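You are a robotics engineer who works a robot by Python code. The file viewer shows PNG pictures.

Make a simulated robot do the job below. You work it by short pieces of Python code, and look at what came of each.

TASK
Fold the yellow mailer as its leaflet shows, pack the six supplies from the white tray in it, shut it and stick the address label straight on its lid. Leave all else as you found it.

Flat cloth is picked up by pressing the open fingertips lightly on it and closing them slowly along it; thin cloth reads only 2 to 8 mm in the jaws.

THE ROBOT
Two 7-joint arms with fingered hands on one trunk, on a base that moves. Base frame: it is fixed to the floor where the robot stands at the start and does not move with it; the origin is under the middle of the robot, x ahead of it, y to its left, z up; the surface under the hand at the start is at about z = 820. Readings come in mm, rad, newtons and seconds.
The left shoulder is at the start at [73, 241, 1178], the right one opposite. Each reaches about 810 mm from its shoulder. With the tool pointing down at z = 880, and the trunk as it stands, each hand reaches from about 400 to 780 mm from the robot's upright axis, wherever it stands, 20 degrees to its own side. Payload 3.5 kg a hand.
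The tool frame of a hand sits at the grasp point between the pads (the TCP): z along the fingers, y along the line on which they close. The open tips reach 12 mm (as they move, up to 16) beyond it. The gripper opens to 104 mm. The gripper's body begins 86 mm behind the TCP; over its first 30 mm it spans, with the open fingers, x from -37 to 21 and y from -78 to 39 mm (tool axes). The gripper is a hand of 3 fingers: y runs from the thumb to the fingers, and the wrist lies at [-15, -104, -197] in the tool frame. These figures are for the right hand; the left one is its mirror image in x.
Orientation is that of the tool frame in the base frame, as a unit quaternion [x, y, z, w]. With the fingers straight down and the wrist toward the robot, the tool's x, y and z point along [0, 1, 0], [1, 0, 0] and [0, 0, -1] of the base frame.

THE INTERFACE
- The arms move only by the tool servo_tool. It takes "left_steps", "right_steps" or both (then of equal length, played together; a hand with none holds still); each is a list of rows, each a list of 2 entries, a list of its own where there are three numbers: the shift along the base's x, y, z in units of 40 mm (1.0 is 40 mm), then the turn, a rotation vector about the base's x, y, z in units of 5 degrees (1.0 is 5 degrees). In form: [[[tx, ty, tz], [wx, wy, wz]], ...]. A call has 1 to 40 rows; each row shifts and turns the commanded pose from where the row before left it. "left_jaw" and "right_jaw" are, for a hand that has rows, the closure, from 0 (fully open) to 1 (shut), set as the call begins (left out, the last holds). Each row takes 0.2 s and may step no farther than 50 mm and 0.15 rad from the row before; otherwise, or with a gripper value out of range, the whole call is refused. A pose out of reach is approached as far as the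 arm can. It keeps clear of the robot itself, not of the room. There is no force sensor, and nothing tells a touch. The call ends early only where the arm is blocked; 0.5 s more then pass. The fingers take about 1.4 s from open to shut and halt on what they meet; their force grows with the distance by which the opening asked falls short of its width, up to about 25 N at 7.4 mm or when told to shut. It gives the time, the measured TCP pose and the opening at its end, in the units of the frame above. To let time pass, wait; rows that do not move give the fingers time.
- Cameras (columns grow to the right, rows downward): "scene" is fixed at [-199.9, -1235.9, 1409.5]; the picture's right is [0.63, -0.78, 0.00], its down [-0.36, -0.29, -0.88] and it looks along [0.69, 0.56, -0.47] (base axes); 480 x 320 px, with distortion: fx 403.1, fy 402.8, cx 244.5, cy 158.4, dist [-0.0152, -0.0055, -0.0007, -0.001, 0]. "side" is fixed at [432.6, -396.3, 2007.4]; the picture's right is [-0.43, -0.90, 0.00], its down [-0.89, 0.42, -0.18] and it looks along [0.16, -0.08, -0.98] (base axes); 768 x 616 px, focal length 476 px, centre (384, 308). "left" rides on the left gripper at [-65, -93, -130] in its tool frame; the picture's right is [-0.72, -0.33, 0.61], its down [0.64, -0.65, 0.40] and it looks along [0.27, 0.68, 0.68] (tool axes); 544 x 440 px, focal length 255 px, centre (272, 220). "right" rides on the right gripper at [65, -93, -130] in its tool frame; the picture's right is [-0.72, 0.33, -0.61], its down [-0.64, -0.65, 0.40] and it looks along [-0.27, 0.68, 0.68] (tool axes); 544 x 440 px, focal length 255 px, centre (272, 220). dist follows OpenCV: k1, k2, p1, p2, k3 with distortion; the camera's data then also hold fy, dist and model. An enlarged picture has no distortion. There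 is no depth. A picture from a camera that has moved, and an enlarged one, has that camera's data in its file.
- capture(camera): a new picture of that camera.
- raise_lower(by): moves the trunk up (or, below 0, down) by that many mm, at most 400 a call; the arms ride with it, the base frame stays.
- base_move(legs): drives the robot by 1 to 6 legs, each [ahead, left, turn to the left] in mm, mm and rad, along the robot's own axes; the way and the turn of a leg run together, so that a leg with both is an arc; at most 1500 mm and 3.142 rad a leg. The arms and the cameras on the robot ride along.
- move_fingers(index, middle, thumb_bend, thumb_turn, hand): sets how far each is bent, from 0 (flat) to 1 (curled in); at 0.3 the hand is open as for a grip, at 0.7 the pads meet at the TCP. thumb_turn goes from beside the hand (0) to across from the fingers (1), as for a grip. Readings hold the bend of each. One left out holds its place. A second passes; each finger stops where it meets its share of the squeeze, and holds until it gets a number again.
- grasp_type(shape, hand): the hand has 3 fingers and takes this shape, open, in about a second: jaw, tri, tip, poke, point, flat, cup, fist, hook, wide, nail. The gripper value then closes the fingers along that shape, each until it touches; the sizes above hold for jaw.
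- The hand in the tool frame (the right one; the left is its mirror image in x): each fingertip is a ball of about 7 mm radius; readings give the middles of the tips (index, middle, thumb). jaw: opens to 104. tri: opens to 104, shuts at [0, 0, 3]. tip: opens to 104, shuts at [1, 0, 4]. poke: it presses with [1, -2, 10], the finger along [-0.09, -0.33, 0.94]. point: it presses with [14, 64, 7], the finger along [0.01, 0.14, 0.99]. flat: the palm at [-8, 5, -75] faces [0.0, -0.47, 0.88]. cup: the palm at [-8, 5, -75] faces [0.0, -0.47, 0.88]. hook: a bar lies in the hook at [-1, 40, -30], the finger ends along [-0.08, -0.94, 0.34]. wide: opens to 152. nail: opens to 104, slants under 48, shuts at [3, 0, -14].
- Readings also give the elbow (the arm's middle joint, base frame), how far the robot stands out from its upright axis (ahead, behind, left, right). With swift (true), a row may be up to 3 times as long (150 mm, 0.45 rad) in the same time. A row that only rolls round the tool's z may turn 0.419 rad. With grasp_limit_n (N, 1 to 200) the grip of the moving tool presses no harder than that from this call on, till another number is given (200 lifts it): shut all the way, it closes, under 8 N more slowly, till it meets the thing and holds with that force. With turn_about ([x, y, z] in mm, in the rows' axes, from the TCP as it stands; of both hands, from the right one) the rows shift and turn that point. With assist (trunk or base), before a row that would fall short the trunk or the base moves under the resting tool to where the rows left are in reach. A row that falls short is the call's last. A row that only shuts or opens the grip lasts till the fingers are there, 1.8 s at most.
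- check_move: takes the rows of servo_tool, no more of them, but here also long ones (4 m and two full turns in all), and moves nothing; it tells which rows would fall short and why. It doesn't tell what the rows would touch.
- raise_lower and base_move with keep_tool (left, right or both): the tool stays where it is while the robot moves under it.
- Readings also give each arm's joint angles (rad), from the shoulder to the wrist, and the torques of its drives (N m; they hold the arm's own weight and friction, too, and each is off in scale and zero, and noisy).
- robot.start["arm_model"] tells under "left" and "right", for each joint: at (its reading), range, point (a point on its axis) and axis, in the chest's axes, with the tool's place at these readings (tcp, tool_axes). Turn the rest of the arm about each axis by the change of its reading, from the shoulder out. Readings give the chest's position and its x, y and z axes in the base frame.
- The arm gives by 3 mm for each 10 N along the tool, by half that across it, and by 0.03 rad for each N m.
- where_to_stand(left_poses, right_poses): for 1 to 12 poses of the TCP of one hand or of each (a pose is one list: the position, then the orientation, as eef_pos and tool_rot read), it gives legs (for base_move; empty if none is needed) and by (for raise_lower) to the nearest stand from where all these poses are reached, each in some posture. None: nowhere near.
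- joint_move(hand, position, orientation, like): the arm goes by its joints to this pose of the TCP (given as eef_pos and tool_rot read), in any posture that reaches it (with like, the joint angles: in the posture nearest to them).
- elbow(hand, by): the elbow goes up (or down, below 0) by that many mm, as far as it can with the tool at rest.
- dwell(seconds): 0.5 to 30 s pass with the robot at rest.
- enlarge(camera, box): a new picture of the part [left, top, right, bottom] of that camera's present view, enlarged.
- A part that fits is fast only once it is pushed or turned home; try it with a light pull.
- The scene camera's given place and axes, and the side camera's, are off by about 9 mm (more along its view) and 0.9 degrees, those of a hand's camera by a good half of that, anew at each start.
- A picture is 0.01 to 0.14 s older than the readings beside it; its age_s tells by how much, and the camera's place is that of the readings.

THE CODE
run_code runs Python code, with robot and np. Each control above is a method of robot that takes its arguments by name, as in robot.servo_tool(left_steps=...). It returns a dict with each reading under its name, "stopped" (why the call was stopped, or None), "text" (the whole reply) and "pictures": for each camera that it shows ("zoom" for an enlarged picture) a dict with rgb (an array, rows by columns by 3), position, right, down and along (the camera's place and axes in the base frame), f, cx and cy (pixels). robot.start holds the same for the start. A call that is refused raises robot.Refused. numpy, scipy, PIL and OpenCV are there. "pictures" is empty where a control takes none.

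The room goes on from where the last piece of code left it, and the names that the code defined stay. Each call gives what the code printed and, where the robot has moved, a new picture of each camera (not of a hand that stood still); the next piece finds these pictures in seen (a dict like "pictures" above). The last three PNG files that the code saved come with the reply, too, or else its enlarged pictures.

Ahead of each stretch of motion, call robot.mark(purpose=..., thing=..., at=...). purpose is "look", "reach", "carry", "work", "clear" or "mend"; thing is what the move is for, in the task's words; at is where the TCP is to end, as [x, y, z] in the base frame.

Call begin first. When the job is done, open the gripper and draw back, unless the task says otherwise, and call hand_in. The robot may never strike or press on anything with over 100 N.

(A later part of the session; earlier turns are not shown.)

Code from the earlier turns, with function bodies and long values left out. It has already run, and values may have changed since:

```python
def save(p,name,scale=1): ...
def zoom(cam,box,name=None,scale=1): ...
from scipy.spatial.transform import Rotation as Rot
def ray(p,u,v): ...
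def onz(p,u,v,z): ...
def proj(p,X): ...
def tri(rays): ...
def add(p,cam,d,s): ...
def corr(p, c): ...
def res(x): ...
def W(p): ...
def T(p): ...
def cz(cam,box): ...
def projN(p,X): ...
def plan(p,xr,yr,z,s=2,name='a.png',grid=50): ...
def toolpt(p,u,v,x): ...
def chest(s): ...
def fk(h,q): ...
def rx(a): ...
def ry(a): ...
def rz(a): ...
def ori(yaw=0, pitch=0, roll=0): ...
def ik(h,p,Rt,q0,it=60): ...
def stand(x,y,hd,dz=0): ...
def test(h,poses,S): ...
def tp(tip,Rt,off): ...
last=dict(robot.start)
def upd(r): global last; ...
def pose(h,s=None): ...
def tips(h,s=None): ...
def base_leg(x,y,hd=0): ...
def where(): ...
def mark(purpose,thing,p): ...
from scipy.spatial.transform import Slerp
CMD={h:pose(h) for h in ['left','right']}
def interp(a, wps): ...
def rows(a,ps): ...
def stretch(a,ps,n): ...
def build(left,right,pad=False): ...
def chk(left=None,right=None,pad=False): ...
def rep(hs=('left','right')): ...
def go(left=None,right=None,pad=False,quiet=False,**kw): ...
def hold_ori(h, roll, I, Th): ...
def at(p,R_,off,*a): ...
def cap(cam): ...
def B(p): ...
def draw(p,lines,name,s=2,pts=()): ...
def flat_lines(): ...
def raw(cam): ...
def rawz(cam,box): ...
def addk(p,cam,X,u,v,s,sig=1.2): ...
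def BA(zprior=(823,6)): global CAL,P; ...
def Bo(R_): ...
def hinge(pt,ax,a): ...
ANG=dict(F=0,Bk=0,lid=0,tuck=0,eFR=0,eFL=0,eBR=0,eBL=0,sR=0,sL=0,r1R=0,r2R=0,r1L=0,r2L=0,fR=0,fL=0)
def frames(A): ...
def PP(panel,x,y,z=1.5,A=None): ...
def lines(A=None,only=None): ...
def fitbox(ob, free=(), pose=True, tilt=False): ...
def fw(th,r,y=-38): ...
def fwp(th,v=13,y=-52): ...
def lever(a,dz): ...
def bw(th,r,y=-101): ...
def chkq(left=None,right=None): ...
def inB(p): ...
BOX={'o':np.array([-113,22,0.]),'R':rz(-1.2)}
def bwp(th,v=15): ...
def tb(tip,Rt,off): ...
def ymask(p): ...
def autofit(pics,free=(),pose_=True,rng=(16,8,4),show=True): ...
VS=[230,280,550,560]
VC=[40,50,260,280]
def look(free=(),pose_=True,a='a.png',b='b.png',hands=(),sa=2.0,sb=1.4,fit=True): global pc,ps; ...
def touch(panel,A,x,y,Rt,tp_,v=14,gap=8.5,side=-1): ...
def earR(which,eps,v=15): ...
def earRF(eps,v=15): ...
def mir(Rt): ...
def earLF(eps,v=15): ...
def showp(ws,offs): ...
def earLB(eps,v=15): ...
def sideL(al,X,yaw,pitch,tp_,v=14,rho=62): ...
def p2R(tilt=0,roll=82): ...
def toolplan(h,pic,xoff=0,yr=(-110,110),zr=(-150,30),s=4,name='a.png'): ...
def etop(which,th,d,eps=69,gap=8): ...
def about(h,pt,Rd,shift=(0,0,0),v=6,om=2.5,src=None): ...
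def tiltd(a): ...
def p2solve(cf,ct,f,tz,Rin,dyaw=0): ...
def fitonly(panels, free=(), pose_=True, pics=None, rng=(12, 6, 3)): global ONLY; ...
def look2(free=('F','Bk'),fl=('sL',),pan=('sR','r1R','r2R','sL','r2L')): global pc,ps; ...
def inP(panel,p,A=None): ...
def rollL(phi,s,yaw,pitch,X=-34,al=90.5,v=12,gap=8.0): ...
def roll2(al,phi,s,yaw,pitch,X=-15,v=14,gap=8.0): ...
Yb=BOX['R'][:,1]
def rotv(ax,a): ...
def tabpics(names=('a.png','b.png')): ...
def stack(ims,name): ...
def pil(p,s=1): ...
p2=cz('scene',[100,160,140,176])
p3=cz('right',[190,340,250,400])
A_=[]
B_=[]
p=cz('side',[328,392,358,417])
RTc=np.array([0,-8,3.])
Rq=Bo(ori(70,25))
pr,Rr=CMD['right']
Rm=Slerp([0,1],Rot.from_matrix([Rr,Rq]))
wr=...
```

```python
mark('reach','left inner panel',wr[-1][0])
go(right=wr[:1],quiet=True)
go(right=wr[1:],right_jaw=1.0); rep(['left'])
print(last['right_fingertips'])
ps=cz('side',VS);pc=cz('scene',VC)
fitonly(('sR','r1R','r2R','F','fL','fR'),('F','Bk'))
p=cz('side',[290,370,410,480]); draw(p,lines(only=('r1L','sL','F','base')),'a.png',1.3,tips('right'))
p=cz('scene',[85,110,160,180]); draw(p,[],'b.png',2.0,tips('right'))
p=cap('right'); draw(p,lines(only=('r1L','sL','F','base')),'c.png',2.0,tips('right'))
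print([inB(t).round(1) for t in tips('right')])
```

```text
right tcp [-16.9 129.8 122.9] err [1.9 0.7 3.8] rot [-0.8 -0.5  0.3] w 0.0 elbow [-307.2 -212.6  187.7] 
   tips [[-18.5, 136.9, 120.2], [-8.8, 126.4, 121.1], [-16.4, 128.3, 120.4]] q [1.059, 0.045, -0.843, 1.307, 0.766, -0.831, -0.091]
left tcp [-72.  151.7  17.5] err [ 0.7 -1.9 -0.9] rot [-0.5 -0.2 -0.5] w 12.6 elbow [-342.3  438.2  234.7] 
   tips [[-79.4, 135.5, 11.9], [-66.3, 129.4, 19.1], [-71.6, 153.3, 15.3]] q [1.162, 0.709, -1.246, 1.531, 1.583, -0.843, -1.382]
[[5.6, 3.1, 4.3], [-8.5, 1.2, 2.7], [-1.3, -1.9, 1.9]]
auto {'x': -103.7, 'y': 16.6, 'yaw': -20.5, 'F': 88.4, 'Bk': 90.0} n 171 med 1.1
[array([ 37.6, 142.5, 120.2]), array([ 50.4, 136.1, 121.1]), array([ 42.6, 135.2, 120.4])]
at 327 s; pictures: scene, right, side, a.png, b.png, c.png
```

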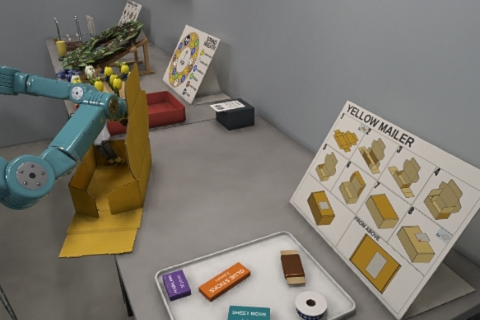

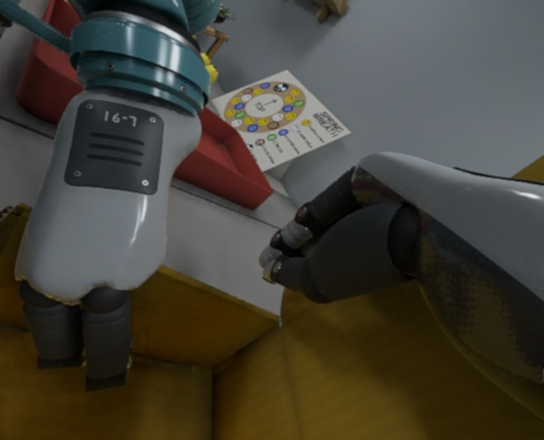

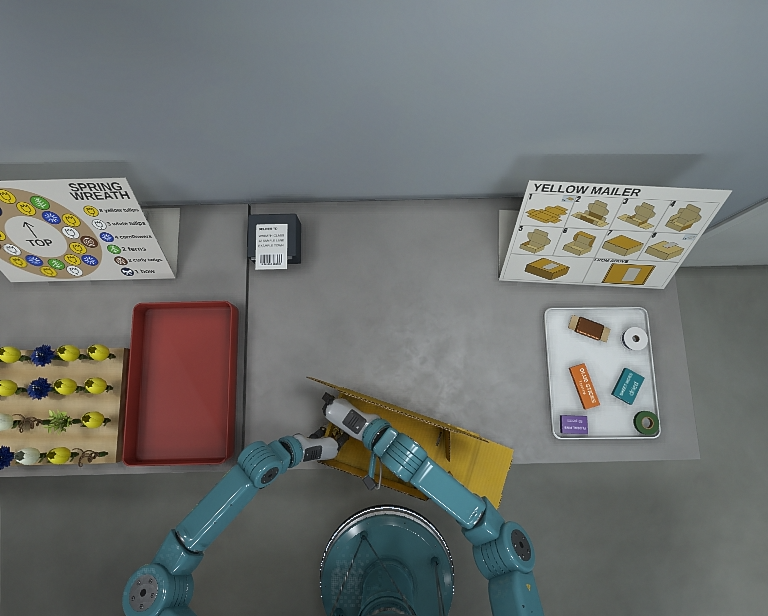

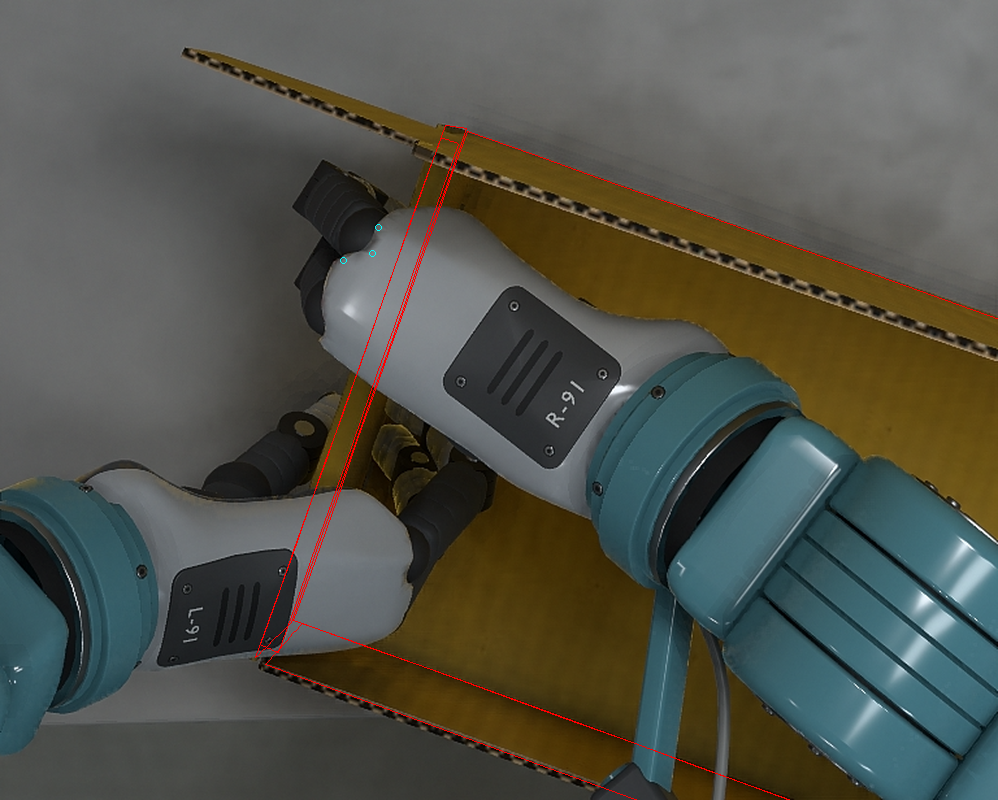

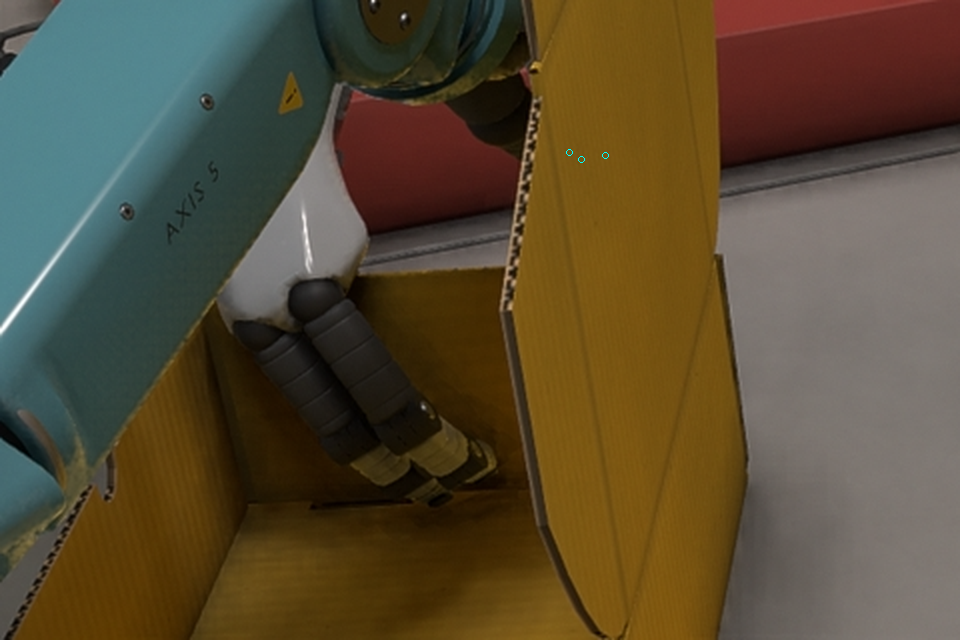

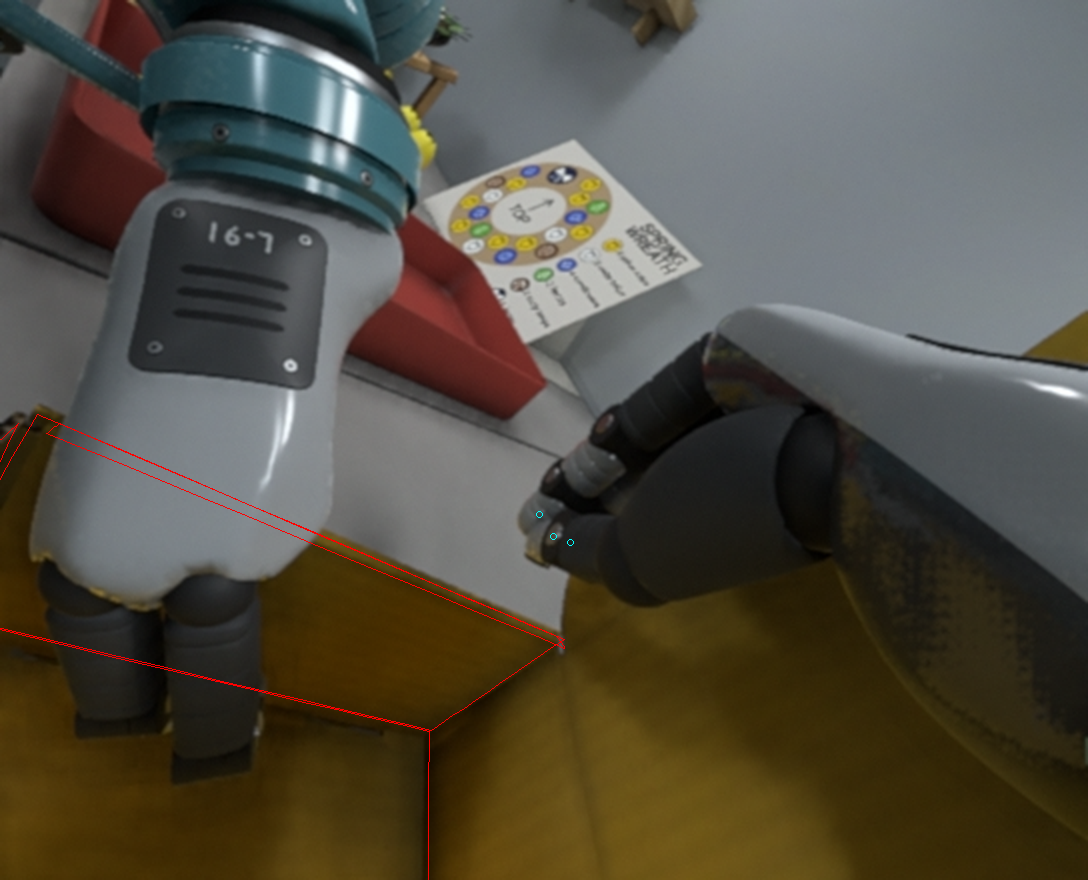

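```python
Xb=BOX['R'][:,0]; Yb=BOX['R'][:,1]
pr,Rr=CMD['right']; pa,Ra_=pose('right'); err=pa-pr
Rq=rz(10)@Rr; CC=np.array([-1.4,0.8,3.0])
Ract=rz(10)@Ra_
print([(BOX['R'].T@Ract@(np.array(t)-CC)).round(1) for t in last['right_fingertips']])
def cl(z): return (B([38,123.5,z])-Ract@CC-err,Rq)
w=[cl(103)+(12,),cl(95)+(4,),cl(85)+(3,)]
if chk(right=w+[cl(75)+(3,)]):
    mark('work','left inner panel',w[-1][0])
    go(right=w+[w[-1]]); rep(['left'])
    print(last['right_joint torques'],last['right_fingertips'],[inB(t).round(1) for t in tips('right')])
    p=cz('left',[150,130,230,210]); draw(p,[],'a.png',1.3)
    p2=cz('scene',[92,152,122,174]); draw(p2,[],'b.png',2.0)
    p=cap('right'); draw(p,[],'c.png',2.0,tips('right'))
```

```text
[array([-6.6,  3.5, -0.3]), array([ 7.1, -0.6,  0.6]), array([-0.5, -2.9, -0.1])]
12 rows: every row is in reach
right tcp [-26.9 116.4  95.6] err [ 2.  -0.7 12. ] rot [-0.1 -1.2  0.3] w 0.0 elbow [-309.2 -227.2  184.2] 
   tips [[-29.3, 125.0, 94.3], [-16.4, 112.3, 92.7], [-28.3, 113.5, 92.4]] q [1.044, 0.098, -0.852, 1.232, 1.098, -0.778, -0.457]
left tcp [-73.3 151.7  18.4] err [-0.6 -1.9  0. ] rot [-0.7 -0.6 -0.4] w 12.6 elbow [-342.3  436.4  233.6] 
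   tips [[-80.7, 135.4, 12.8], [-67.6, 129.4, 20.1], [-72.1, 152.6, 16.1]] q [1.159, 0.709, -1.244, 1.531, 1.587, -0.838, -1.389]
[5.33, -0.27, -0.69, -0.05, -0.5, -1.38, -0.23] [[6.1, 5.4, 3.9], [-11.1, -0.2, 3.4], [0.0, -4.2, 1.5]] [array([ 31.7, 127.6,  94.3]), array([ 48.2, 120.3,  92.7]), array([ 36.6, 117.2,  92.4])]
at 330 s; pictures: scene, right, side, a.png, b.png, c.png
```

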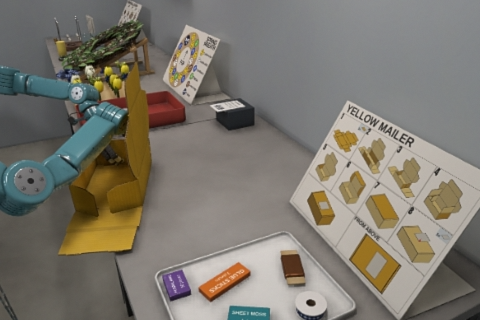

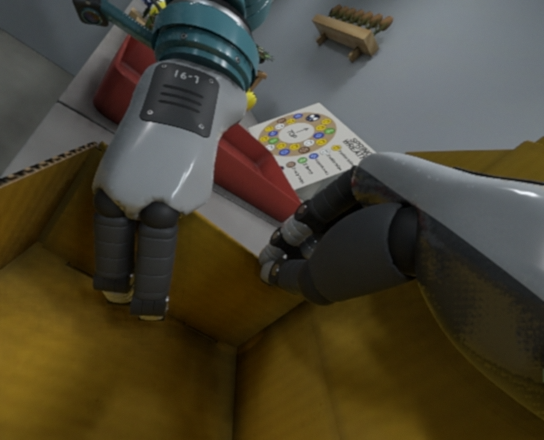

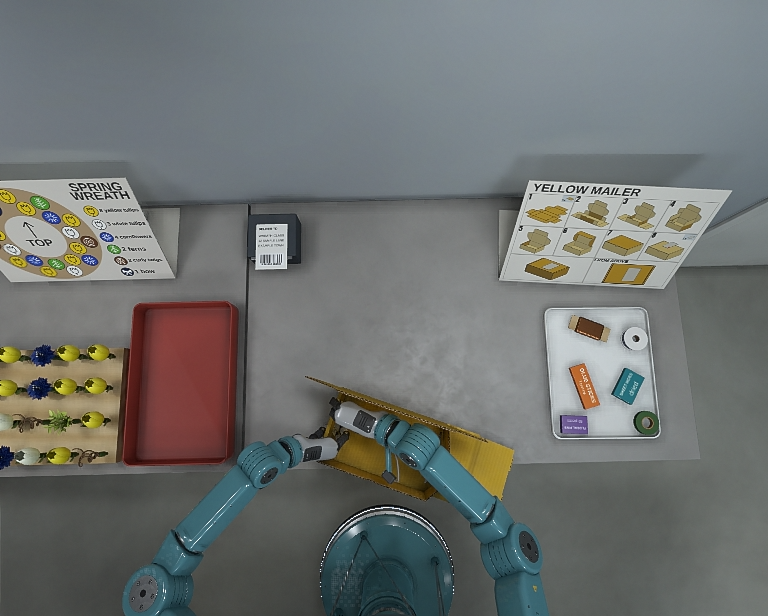

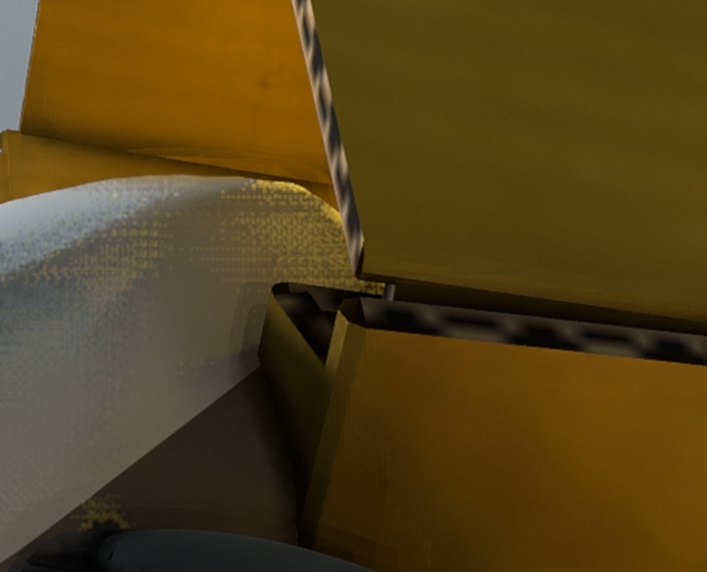

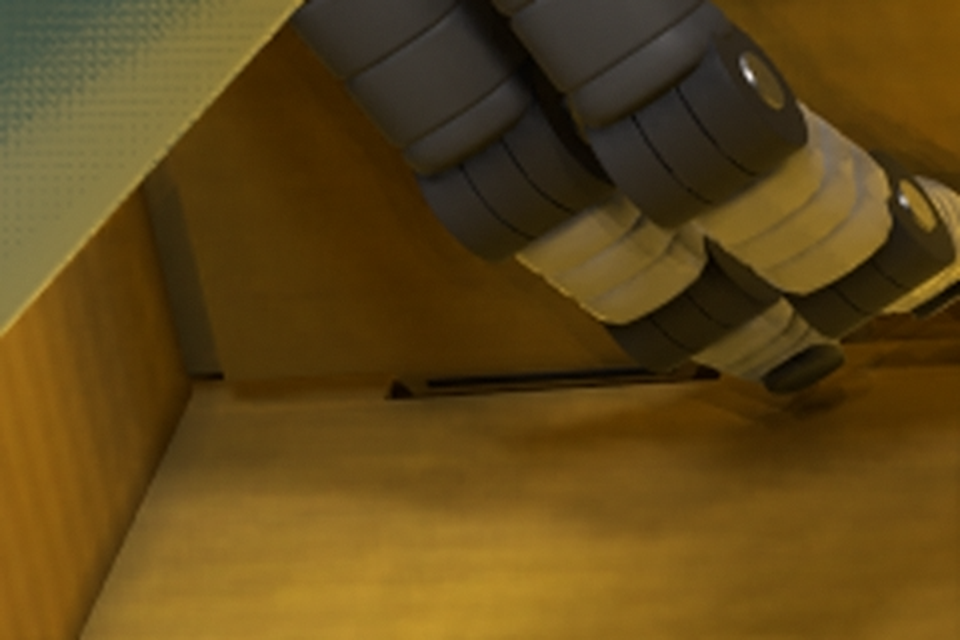

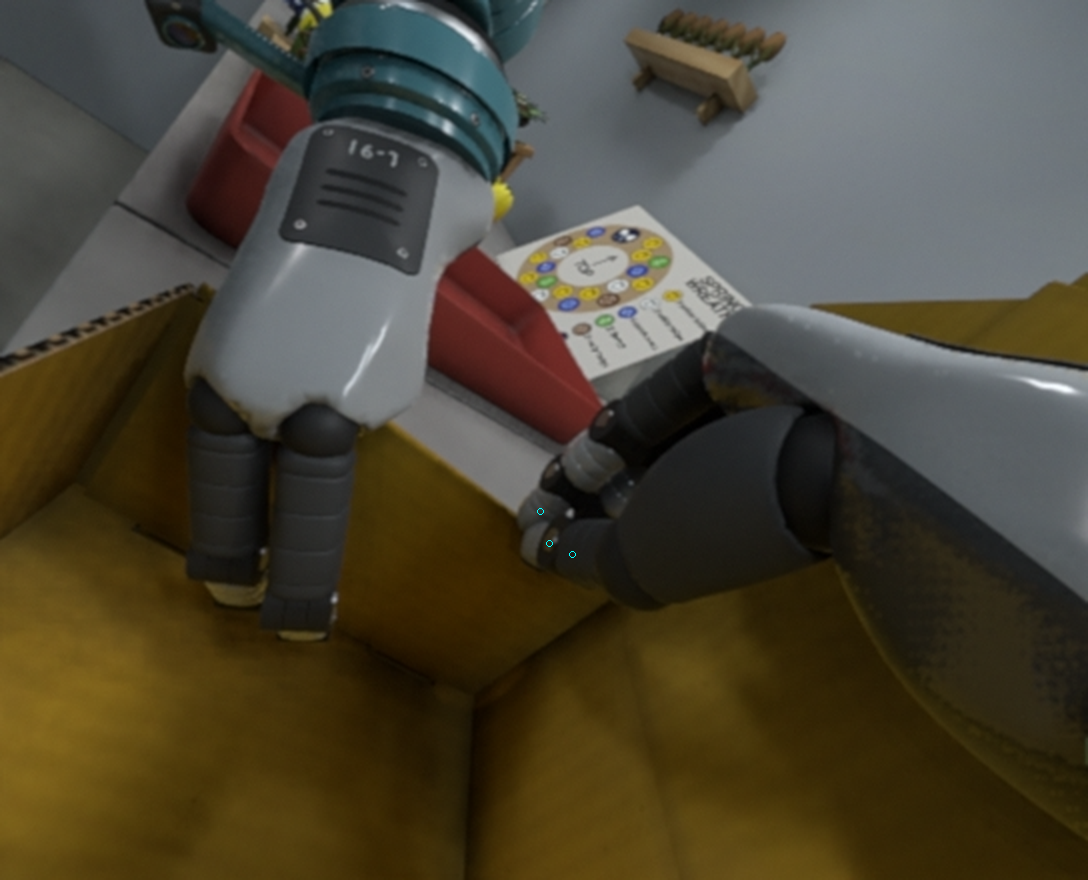

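```python
wl_=CMD['left']
go(left=[wl_,wl_],left_jaw=1.0,grasp_limit_n=8,quiet=True)
go(right=[cl(75)+(2.5,),cl(75),cl(75)]); rep(['left'])
print(last['right_joint torques'],last['right_fingertips'],[inB(t).round(1) for t in tips('right')])
p=cz('left',[150,130,230,210]); draw(p,[],'a.png',1.3)
p2=cz('scene',[92,152,122,174]); draw(p2,[],'b.png',2.0)
p=cz('right',[130,220,330,380]); draw(p,[],'c.png',2.0)
```

```text
right tcp [-25.9 116.5  94. ] err [ 3.1 -0.6 20.4] rot [ 0.7 -1.5  0.4] w 0.0 elbow [-309.1 -226.7  181. ] 
   tips [[-27.9, 126.6, 93.6], [-15.8, 112.4, 91.7], [-27.3, 113.7, 90.8]] q [1.037, 0.098, -0.846, 1.227, 1.11, -0.763, -0.475]
left tcp [-73.7 151.8  18.4] err [-1.  -1.8  0. ] rot [-0.6 -0.8 -0.4] w 12.0 elbow [-345.9  438.   232.5] 
   tips [[-81.3, 135.3, 12.5], [-68.0, 129.5, 20.1], [-72.9, 153.4, 17.1]] q [1.154, 0.712, -1.243, 1.531, 1.588, -0.833, -1.396]
[0.51, 2.51, -4.33, -2.31, -1.4, -3.23, -0.53] [[6.4, 7.1, 3.8], [-10.8, -0.2, 2.7], [0.0, -4.2, 1.5]] [array([ 32.5, 129.6,  93.6]), array([ 48.8, 120.6,  91.7]), array([ 37.6, 117.8,  90.8])]
at 332 s; pictures: scene, side, a.png, b.png, c.png
```

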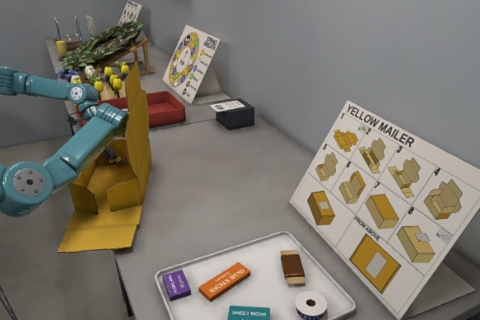

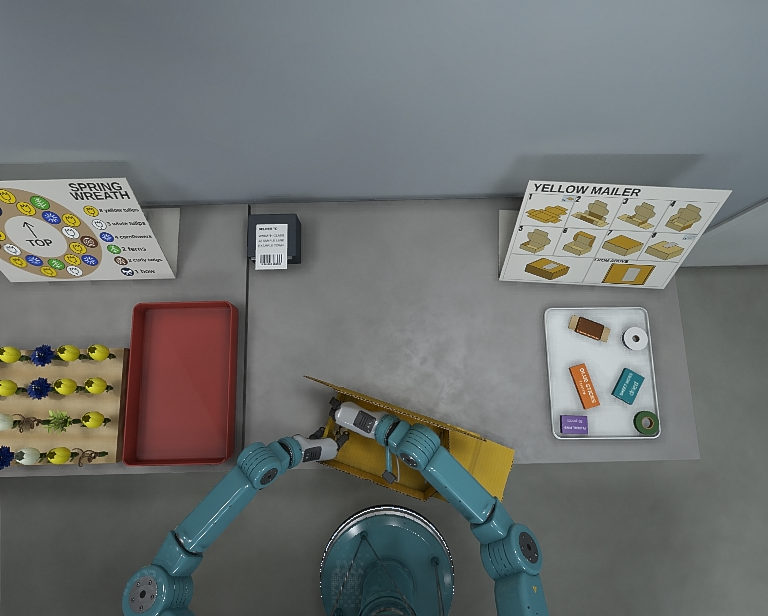

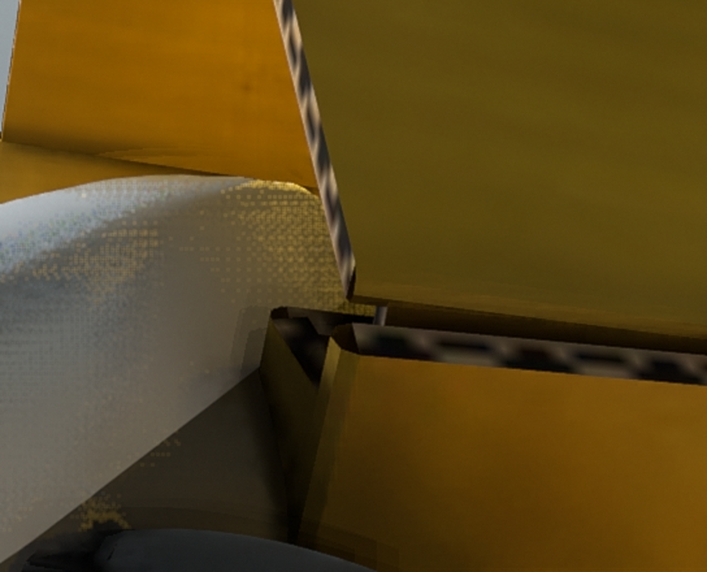

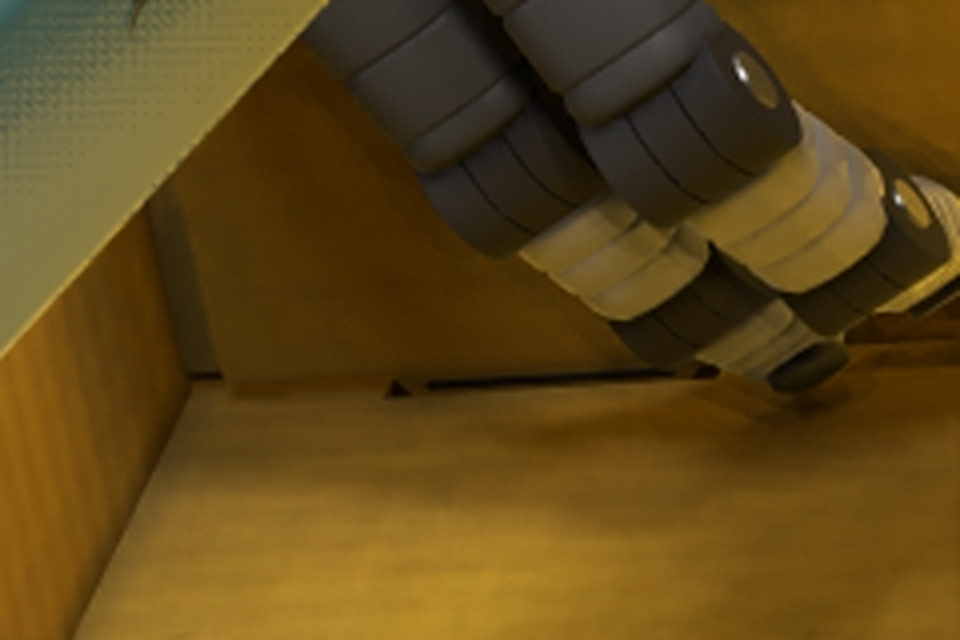

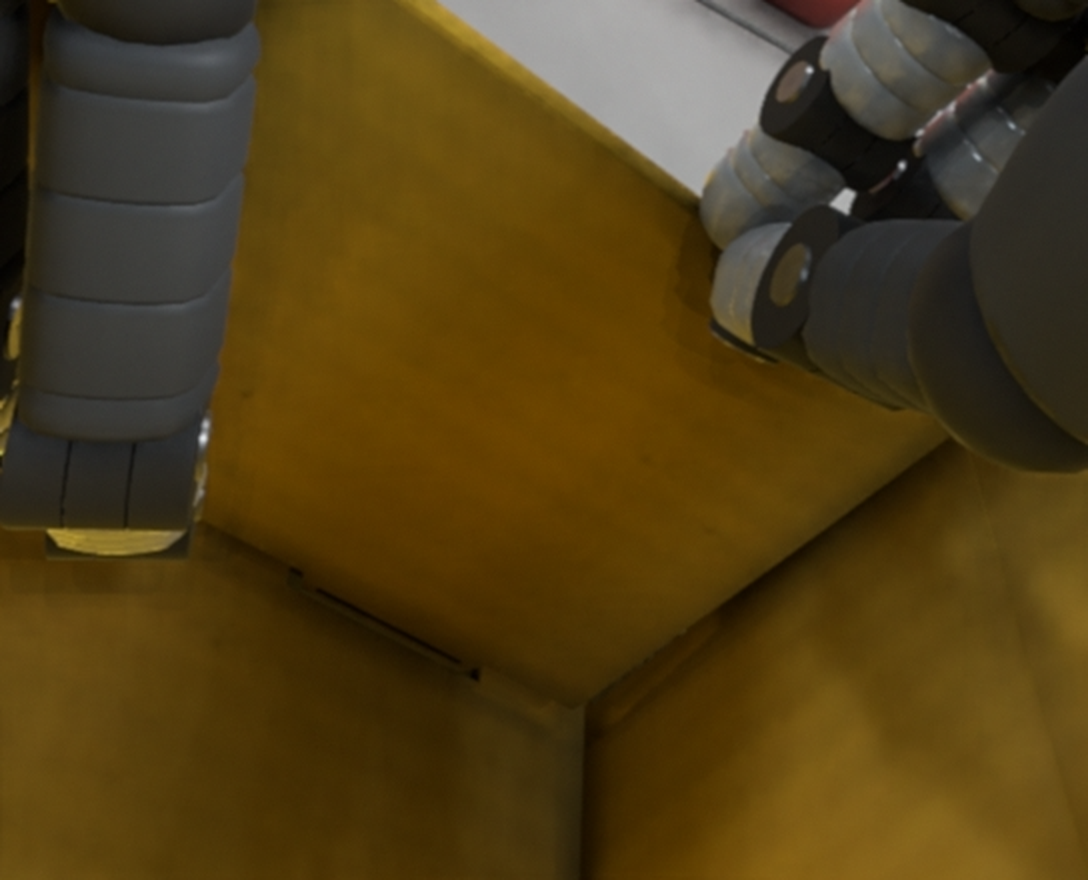

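```python
go(right=[cl(99)+(8,)],quiet=True)
w=about('left',np.zeros(3),rotv(-Yb,-14),shift=[0,0,12],v=4,om=4)
go(left=[w],left_jaw=0.47,grasp_limit_n=200)
A_=[pil(cz('left',[170,100,290,220]),1)]; B_=[pil(cz('scene',[92,152,122,178]),1.1)]
print([inB(t).round(1) for t in tips('left')])
go(right=[cl(94)+(3,),cl(76)+(3,),cl(76),cl(76)])
print(last['right_joint torques'],[inB(t).round(1) for t in tips('right')])
A_.append(pil(cz('left',[170,100,290,220]),1)); B_.append(pil(cz('scene',[92,152,122,178]),1.1))
stack(A_,'a.png'); stack(B_,'b.png')
p=cz('right',[130,220,330,380]); draw(p,[],'c.png',2.0)
```

```text
left tcp [-72.7 153.   27.8] err [ 0.1 -0.6 -2.6] rot [-1.2 -0.8 -0.2] w 58.7 elbow [-315.9  407.3  252.5] 
   tips [[-86.2, 115.1, 20.5], [-71.4, 110.7, 25.1], [-64.2, 185.6, 27.0]] q [1.271, 0.592, -1.26, 1.335, 1.686, -1.098, -1.339]
[array([-18.1,  98.4,  20.5]), array([-2.7, 99.5, 25.1]), array([-22.2, 172.2,  27. ])]
right tcp [-27.5 118.1  93.4] err [ 1.5  1.  18.8] rot [ 0.7 -1.5  0.4] w 0.0 elbow [-308.4 -224.9  179.1] 
   tips [[-28.8, 128.8, 91.8], [-16.6, 113.7, 91.4], [-27.7, 116.6, 90.4]] q [1.033, 0.094, -0.845, 1.229, 1.105, -0.764, -0.473]
[0.82, 3.54, -3.74, -2.3, -1.52, -3.18, -0.46] [array([ 30.9, 131.4,  91.8]), array([ 47.6, 121.5,  91.4]), array([ 36.1, 120.3,  90.4])]
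at 339 s; pictures: scene, left, side, a.png, b.png, c.png
```

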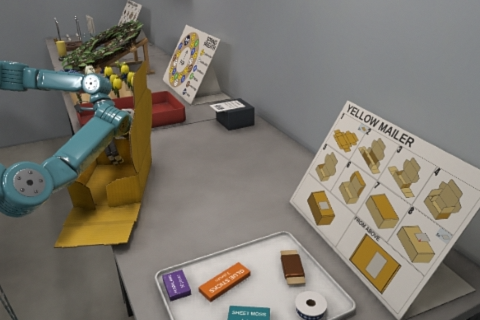

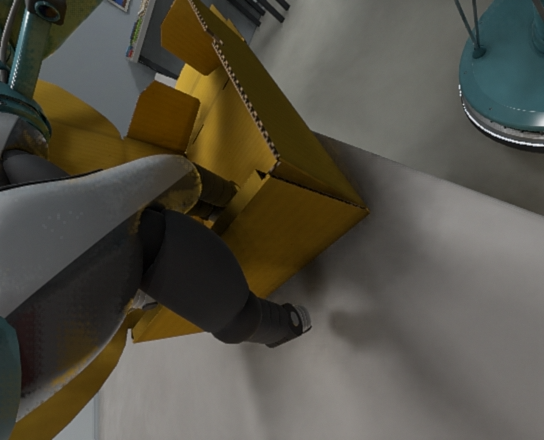

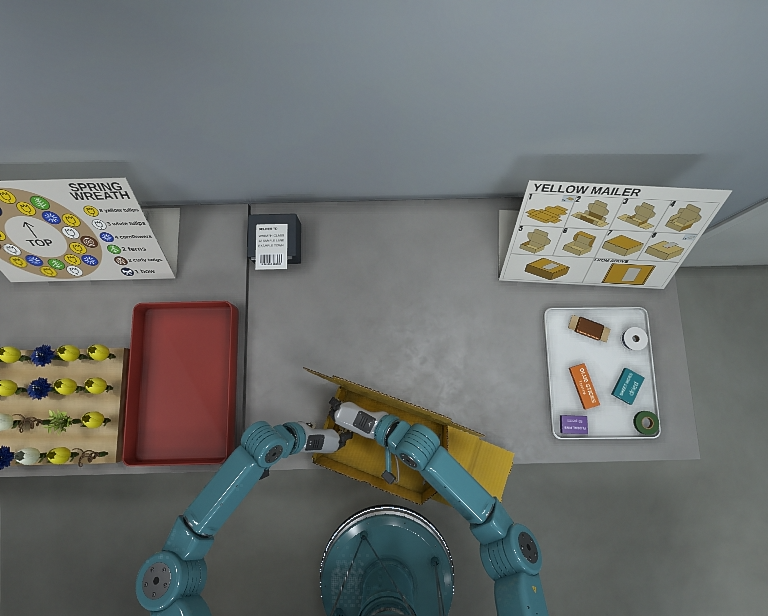

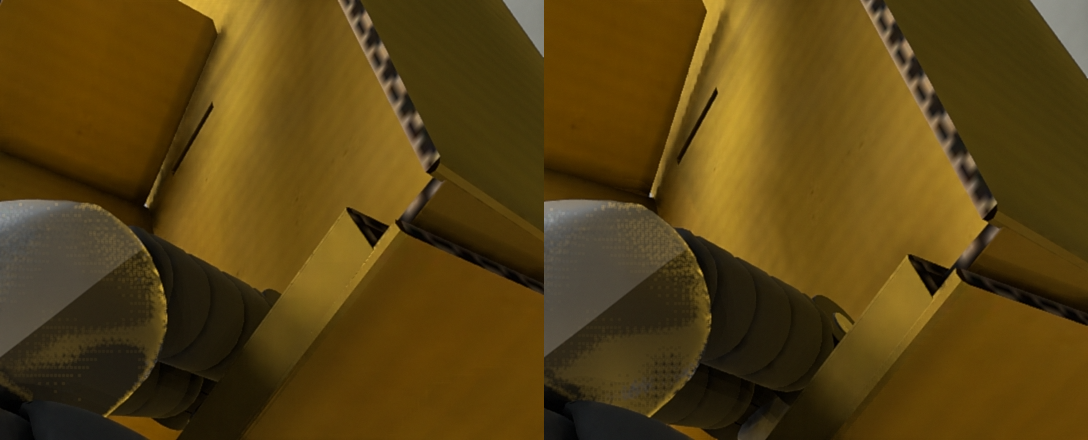

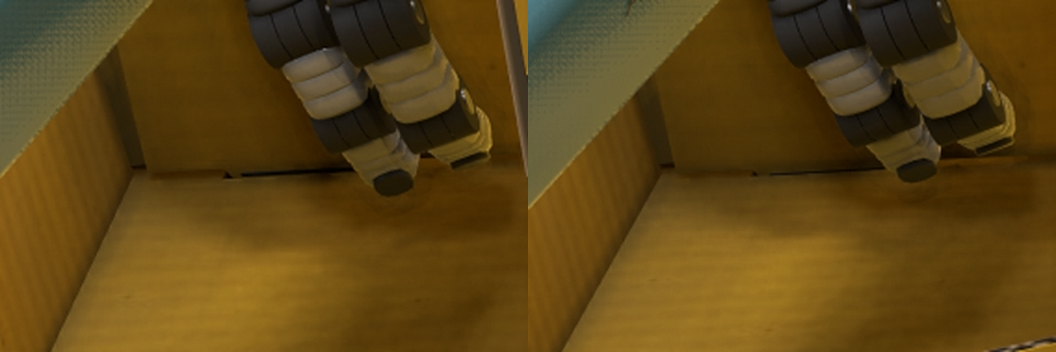

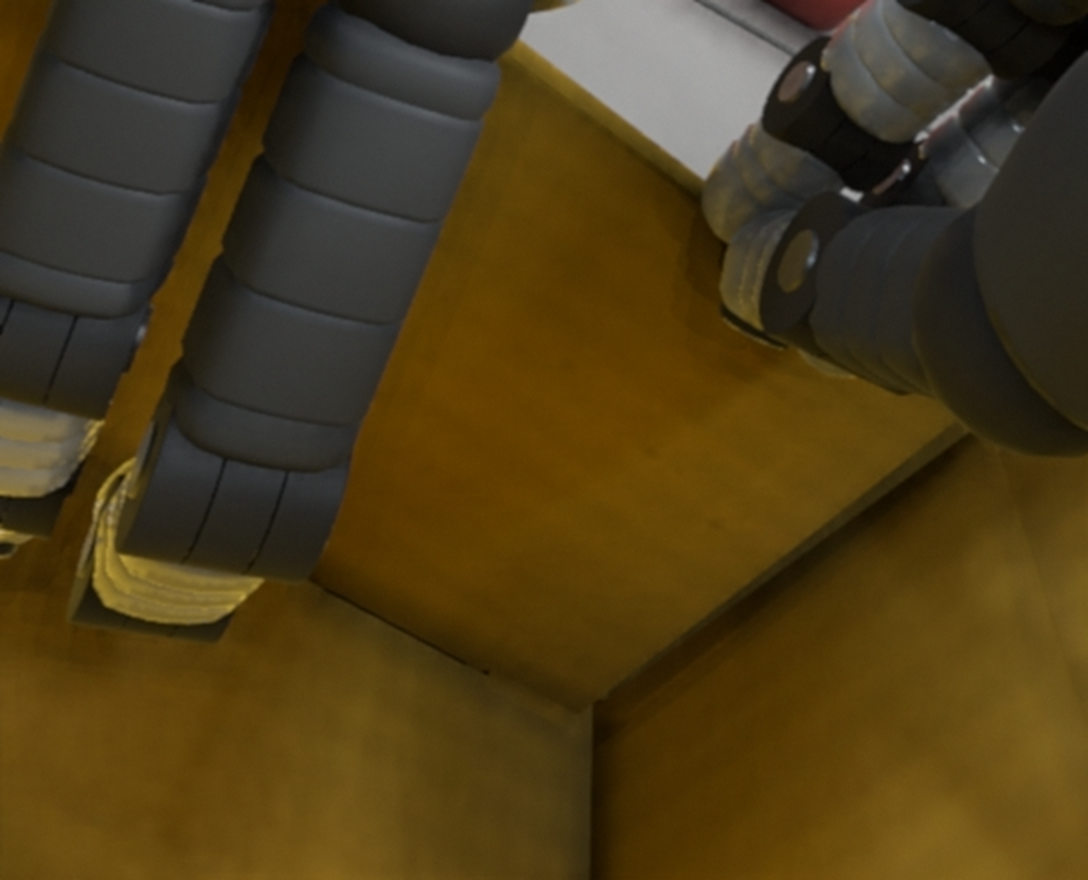

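```python
B_=[pil(cz('scene',[96,160,112,170]),1.0)]
go(right=[cl(72)+(2,),cl(72),cl(72),cl(72)])
B_.append(pil(cz('scene',[96,160,112,170]),1.0))
mark('clear','left inner panel',cl(118)[0])
go(right=[cl(92)+(6,),cl(118)+(13,)])
upd(robot.dwell(seconds=0.5))
B_.append(pil(cz('scene',[96,160,112,170]),1.0))
stack(B_,'b.png')
p=cz('left',[190,120,310,240]); draw(p,[],'a.png',1.5)
p=cz('right',[130,260,330,420]); draw(p,[],'c.png',2.0)
```

```text
right tcp [-26.1 119.3  92.2] err [ 2.9  2.2 21.6] rot [ 1.2 -1.7  0.2] w 0.0 elbow [-308.4 -222.9  179.6] 
   tips [[-26.0, 133.2, 92.5], [-15.1, 114.8, 90.2], [-26.9, 118.8, 91.3]] q [1.028, 0.091, -0.843, 1.225, 1.108, -0.752, -0.483]
right tcp [-26.6 116.5 119.5] err [ 2.4 -0.6  2.9] rot [-0.8 -0.8  0.3] w 0.0 elbow [-300.9 -226.9  193.4] 
   tips [[-28.7, 125.4, 117.1], [-16.2, 112.2, 117.2], [-27.9, 115.2, 116.2]] q [1.08, 0.101, -0.84, 1.278, 1.066, -0.845, -0.386]
at 345 s; pictures: scene, right, side, b.png, a.png, c.png
```

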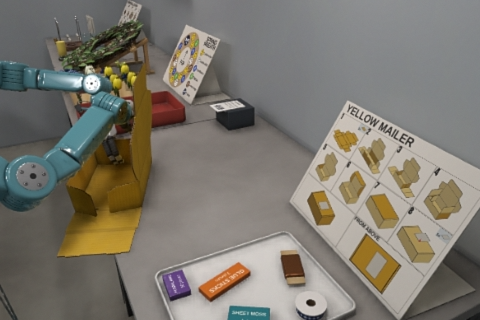

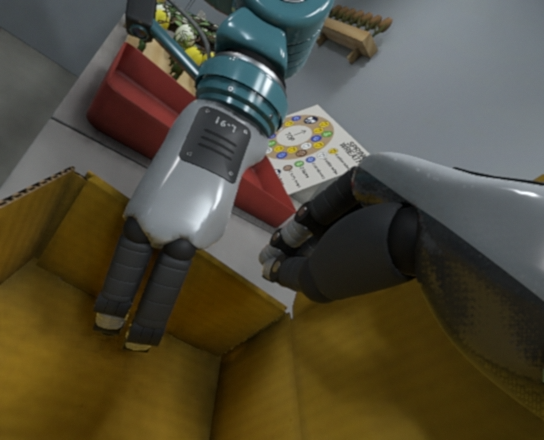

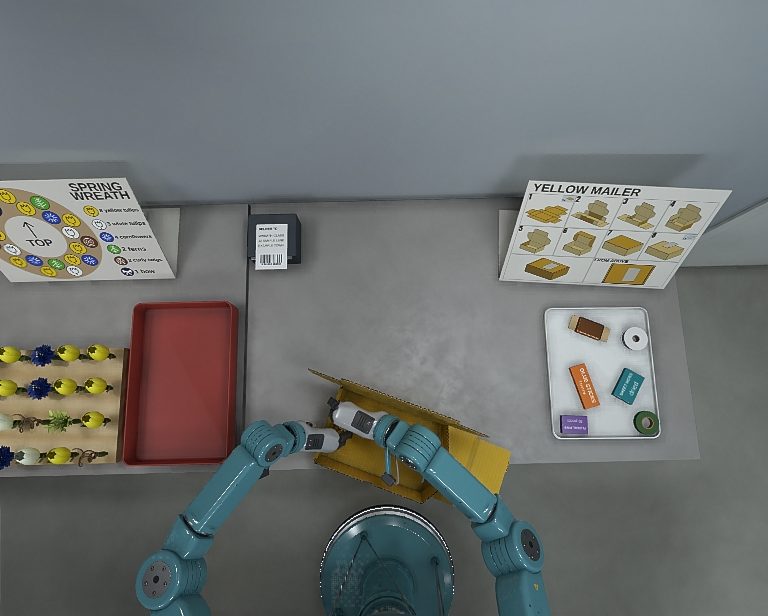

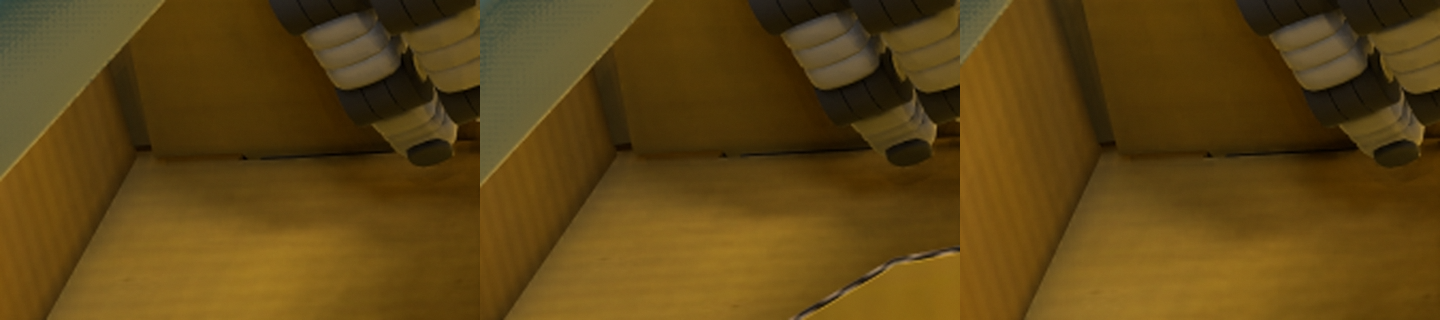

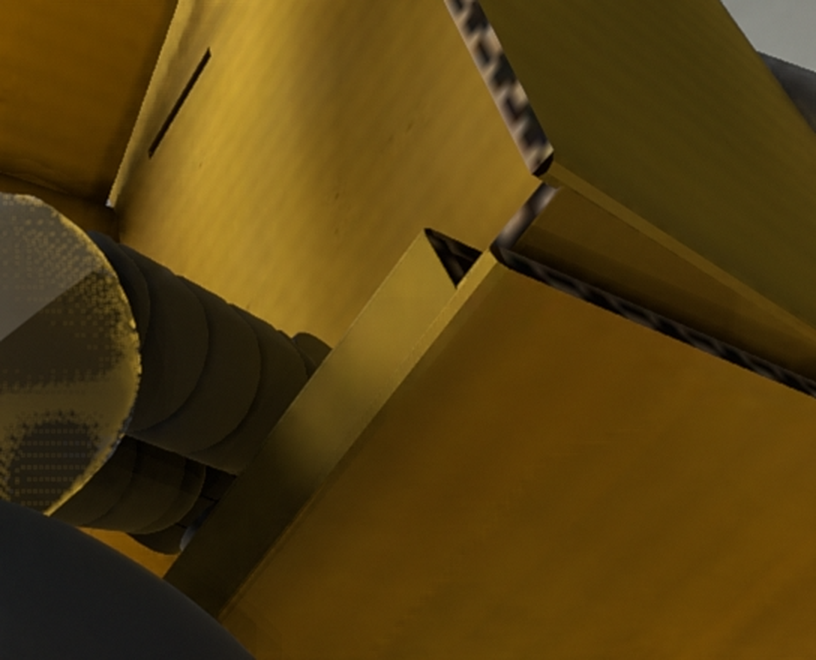

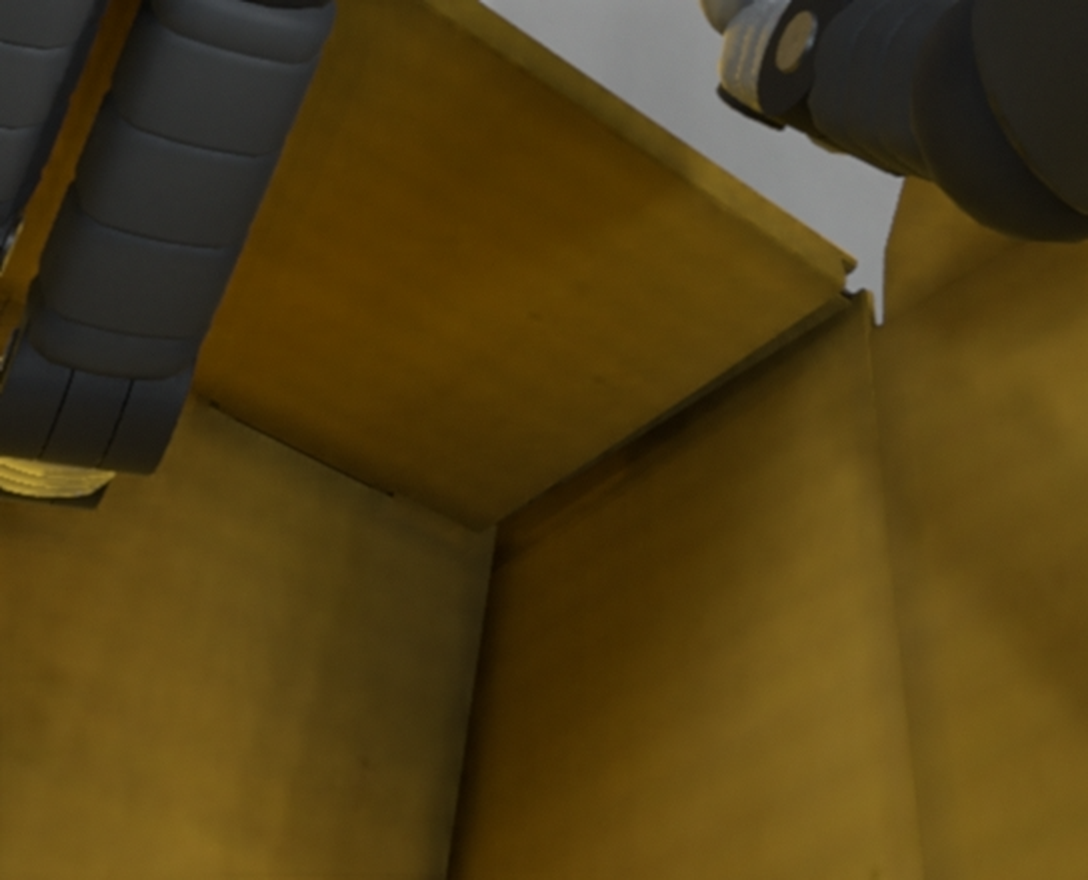

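```python
ANG.update(F=84,Bk=87,eFR=65,eBR=80,eFL=90,eBL=90,r1L=80,r2L=100)
BOX['R']=rz(-21.5); BOX['o']=np.array([-104,20,0.])
ps=cz('side',VS);pc=cz('scene',VC)
fitonly(('sR','r1R','r2R','F','fL','fR','sL'),('F','Bk'))
p=cz('side',[290,355,530,530]); draw(p,lines(),'a.png',1.4)
p=cz('scene',[45,120,175,265]); draw(p,lines(),'b.png',2.4)
p=cap('left'); draw(p,lines(),'c.png',2)
```

```text
auto {'x': -102.7, 'y': 21.8, 'yaw': -21.5, 'F': 84.5, 'Bk': 87.2} n 186 med 0.9
at 345 s; pictures: a.png, b.png, c.png
```

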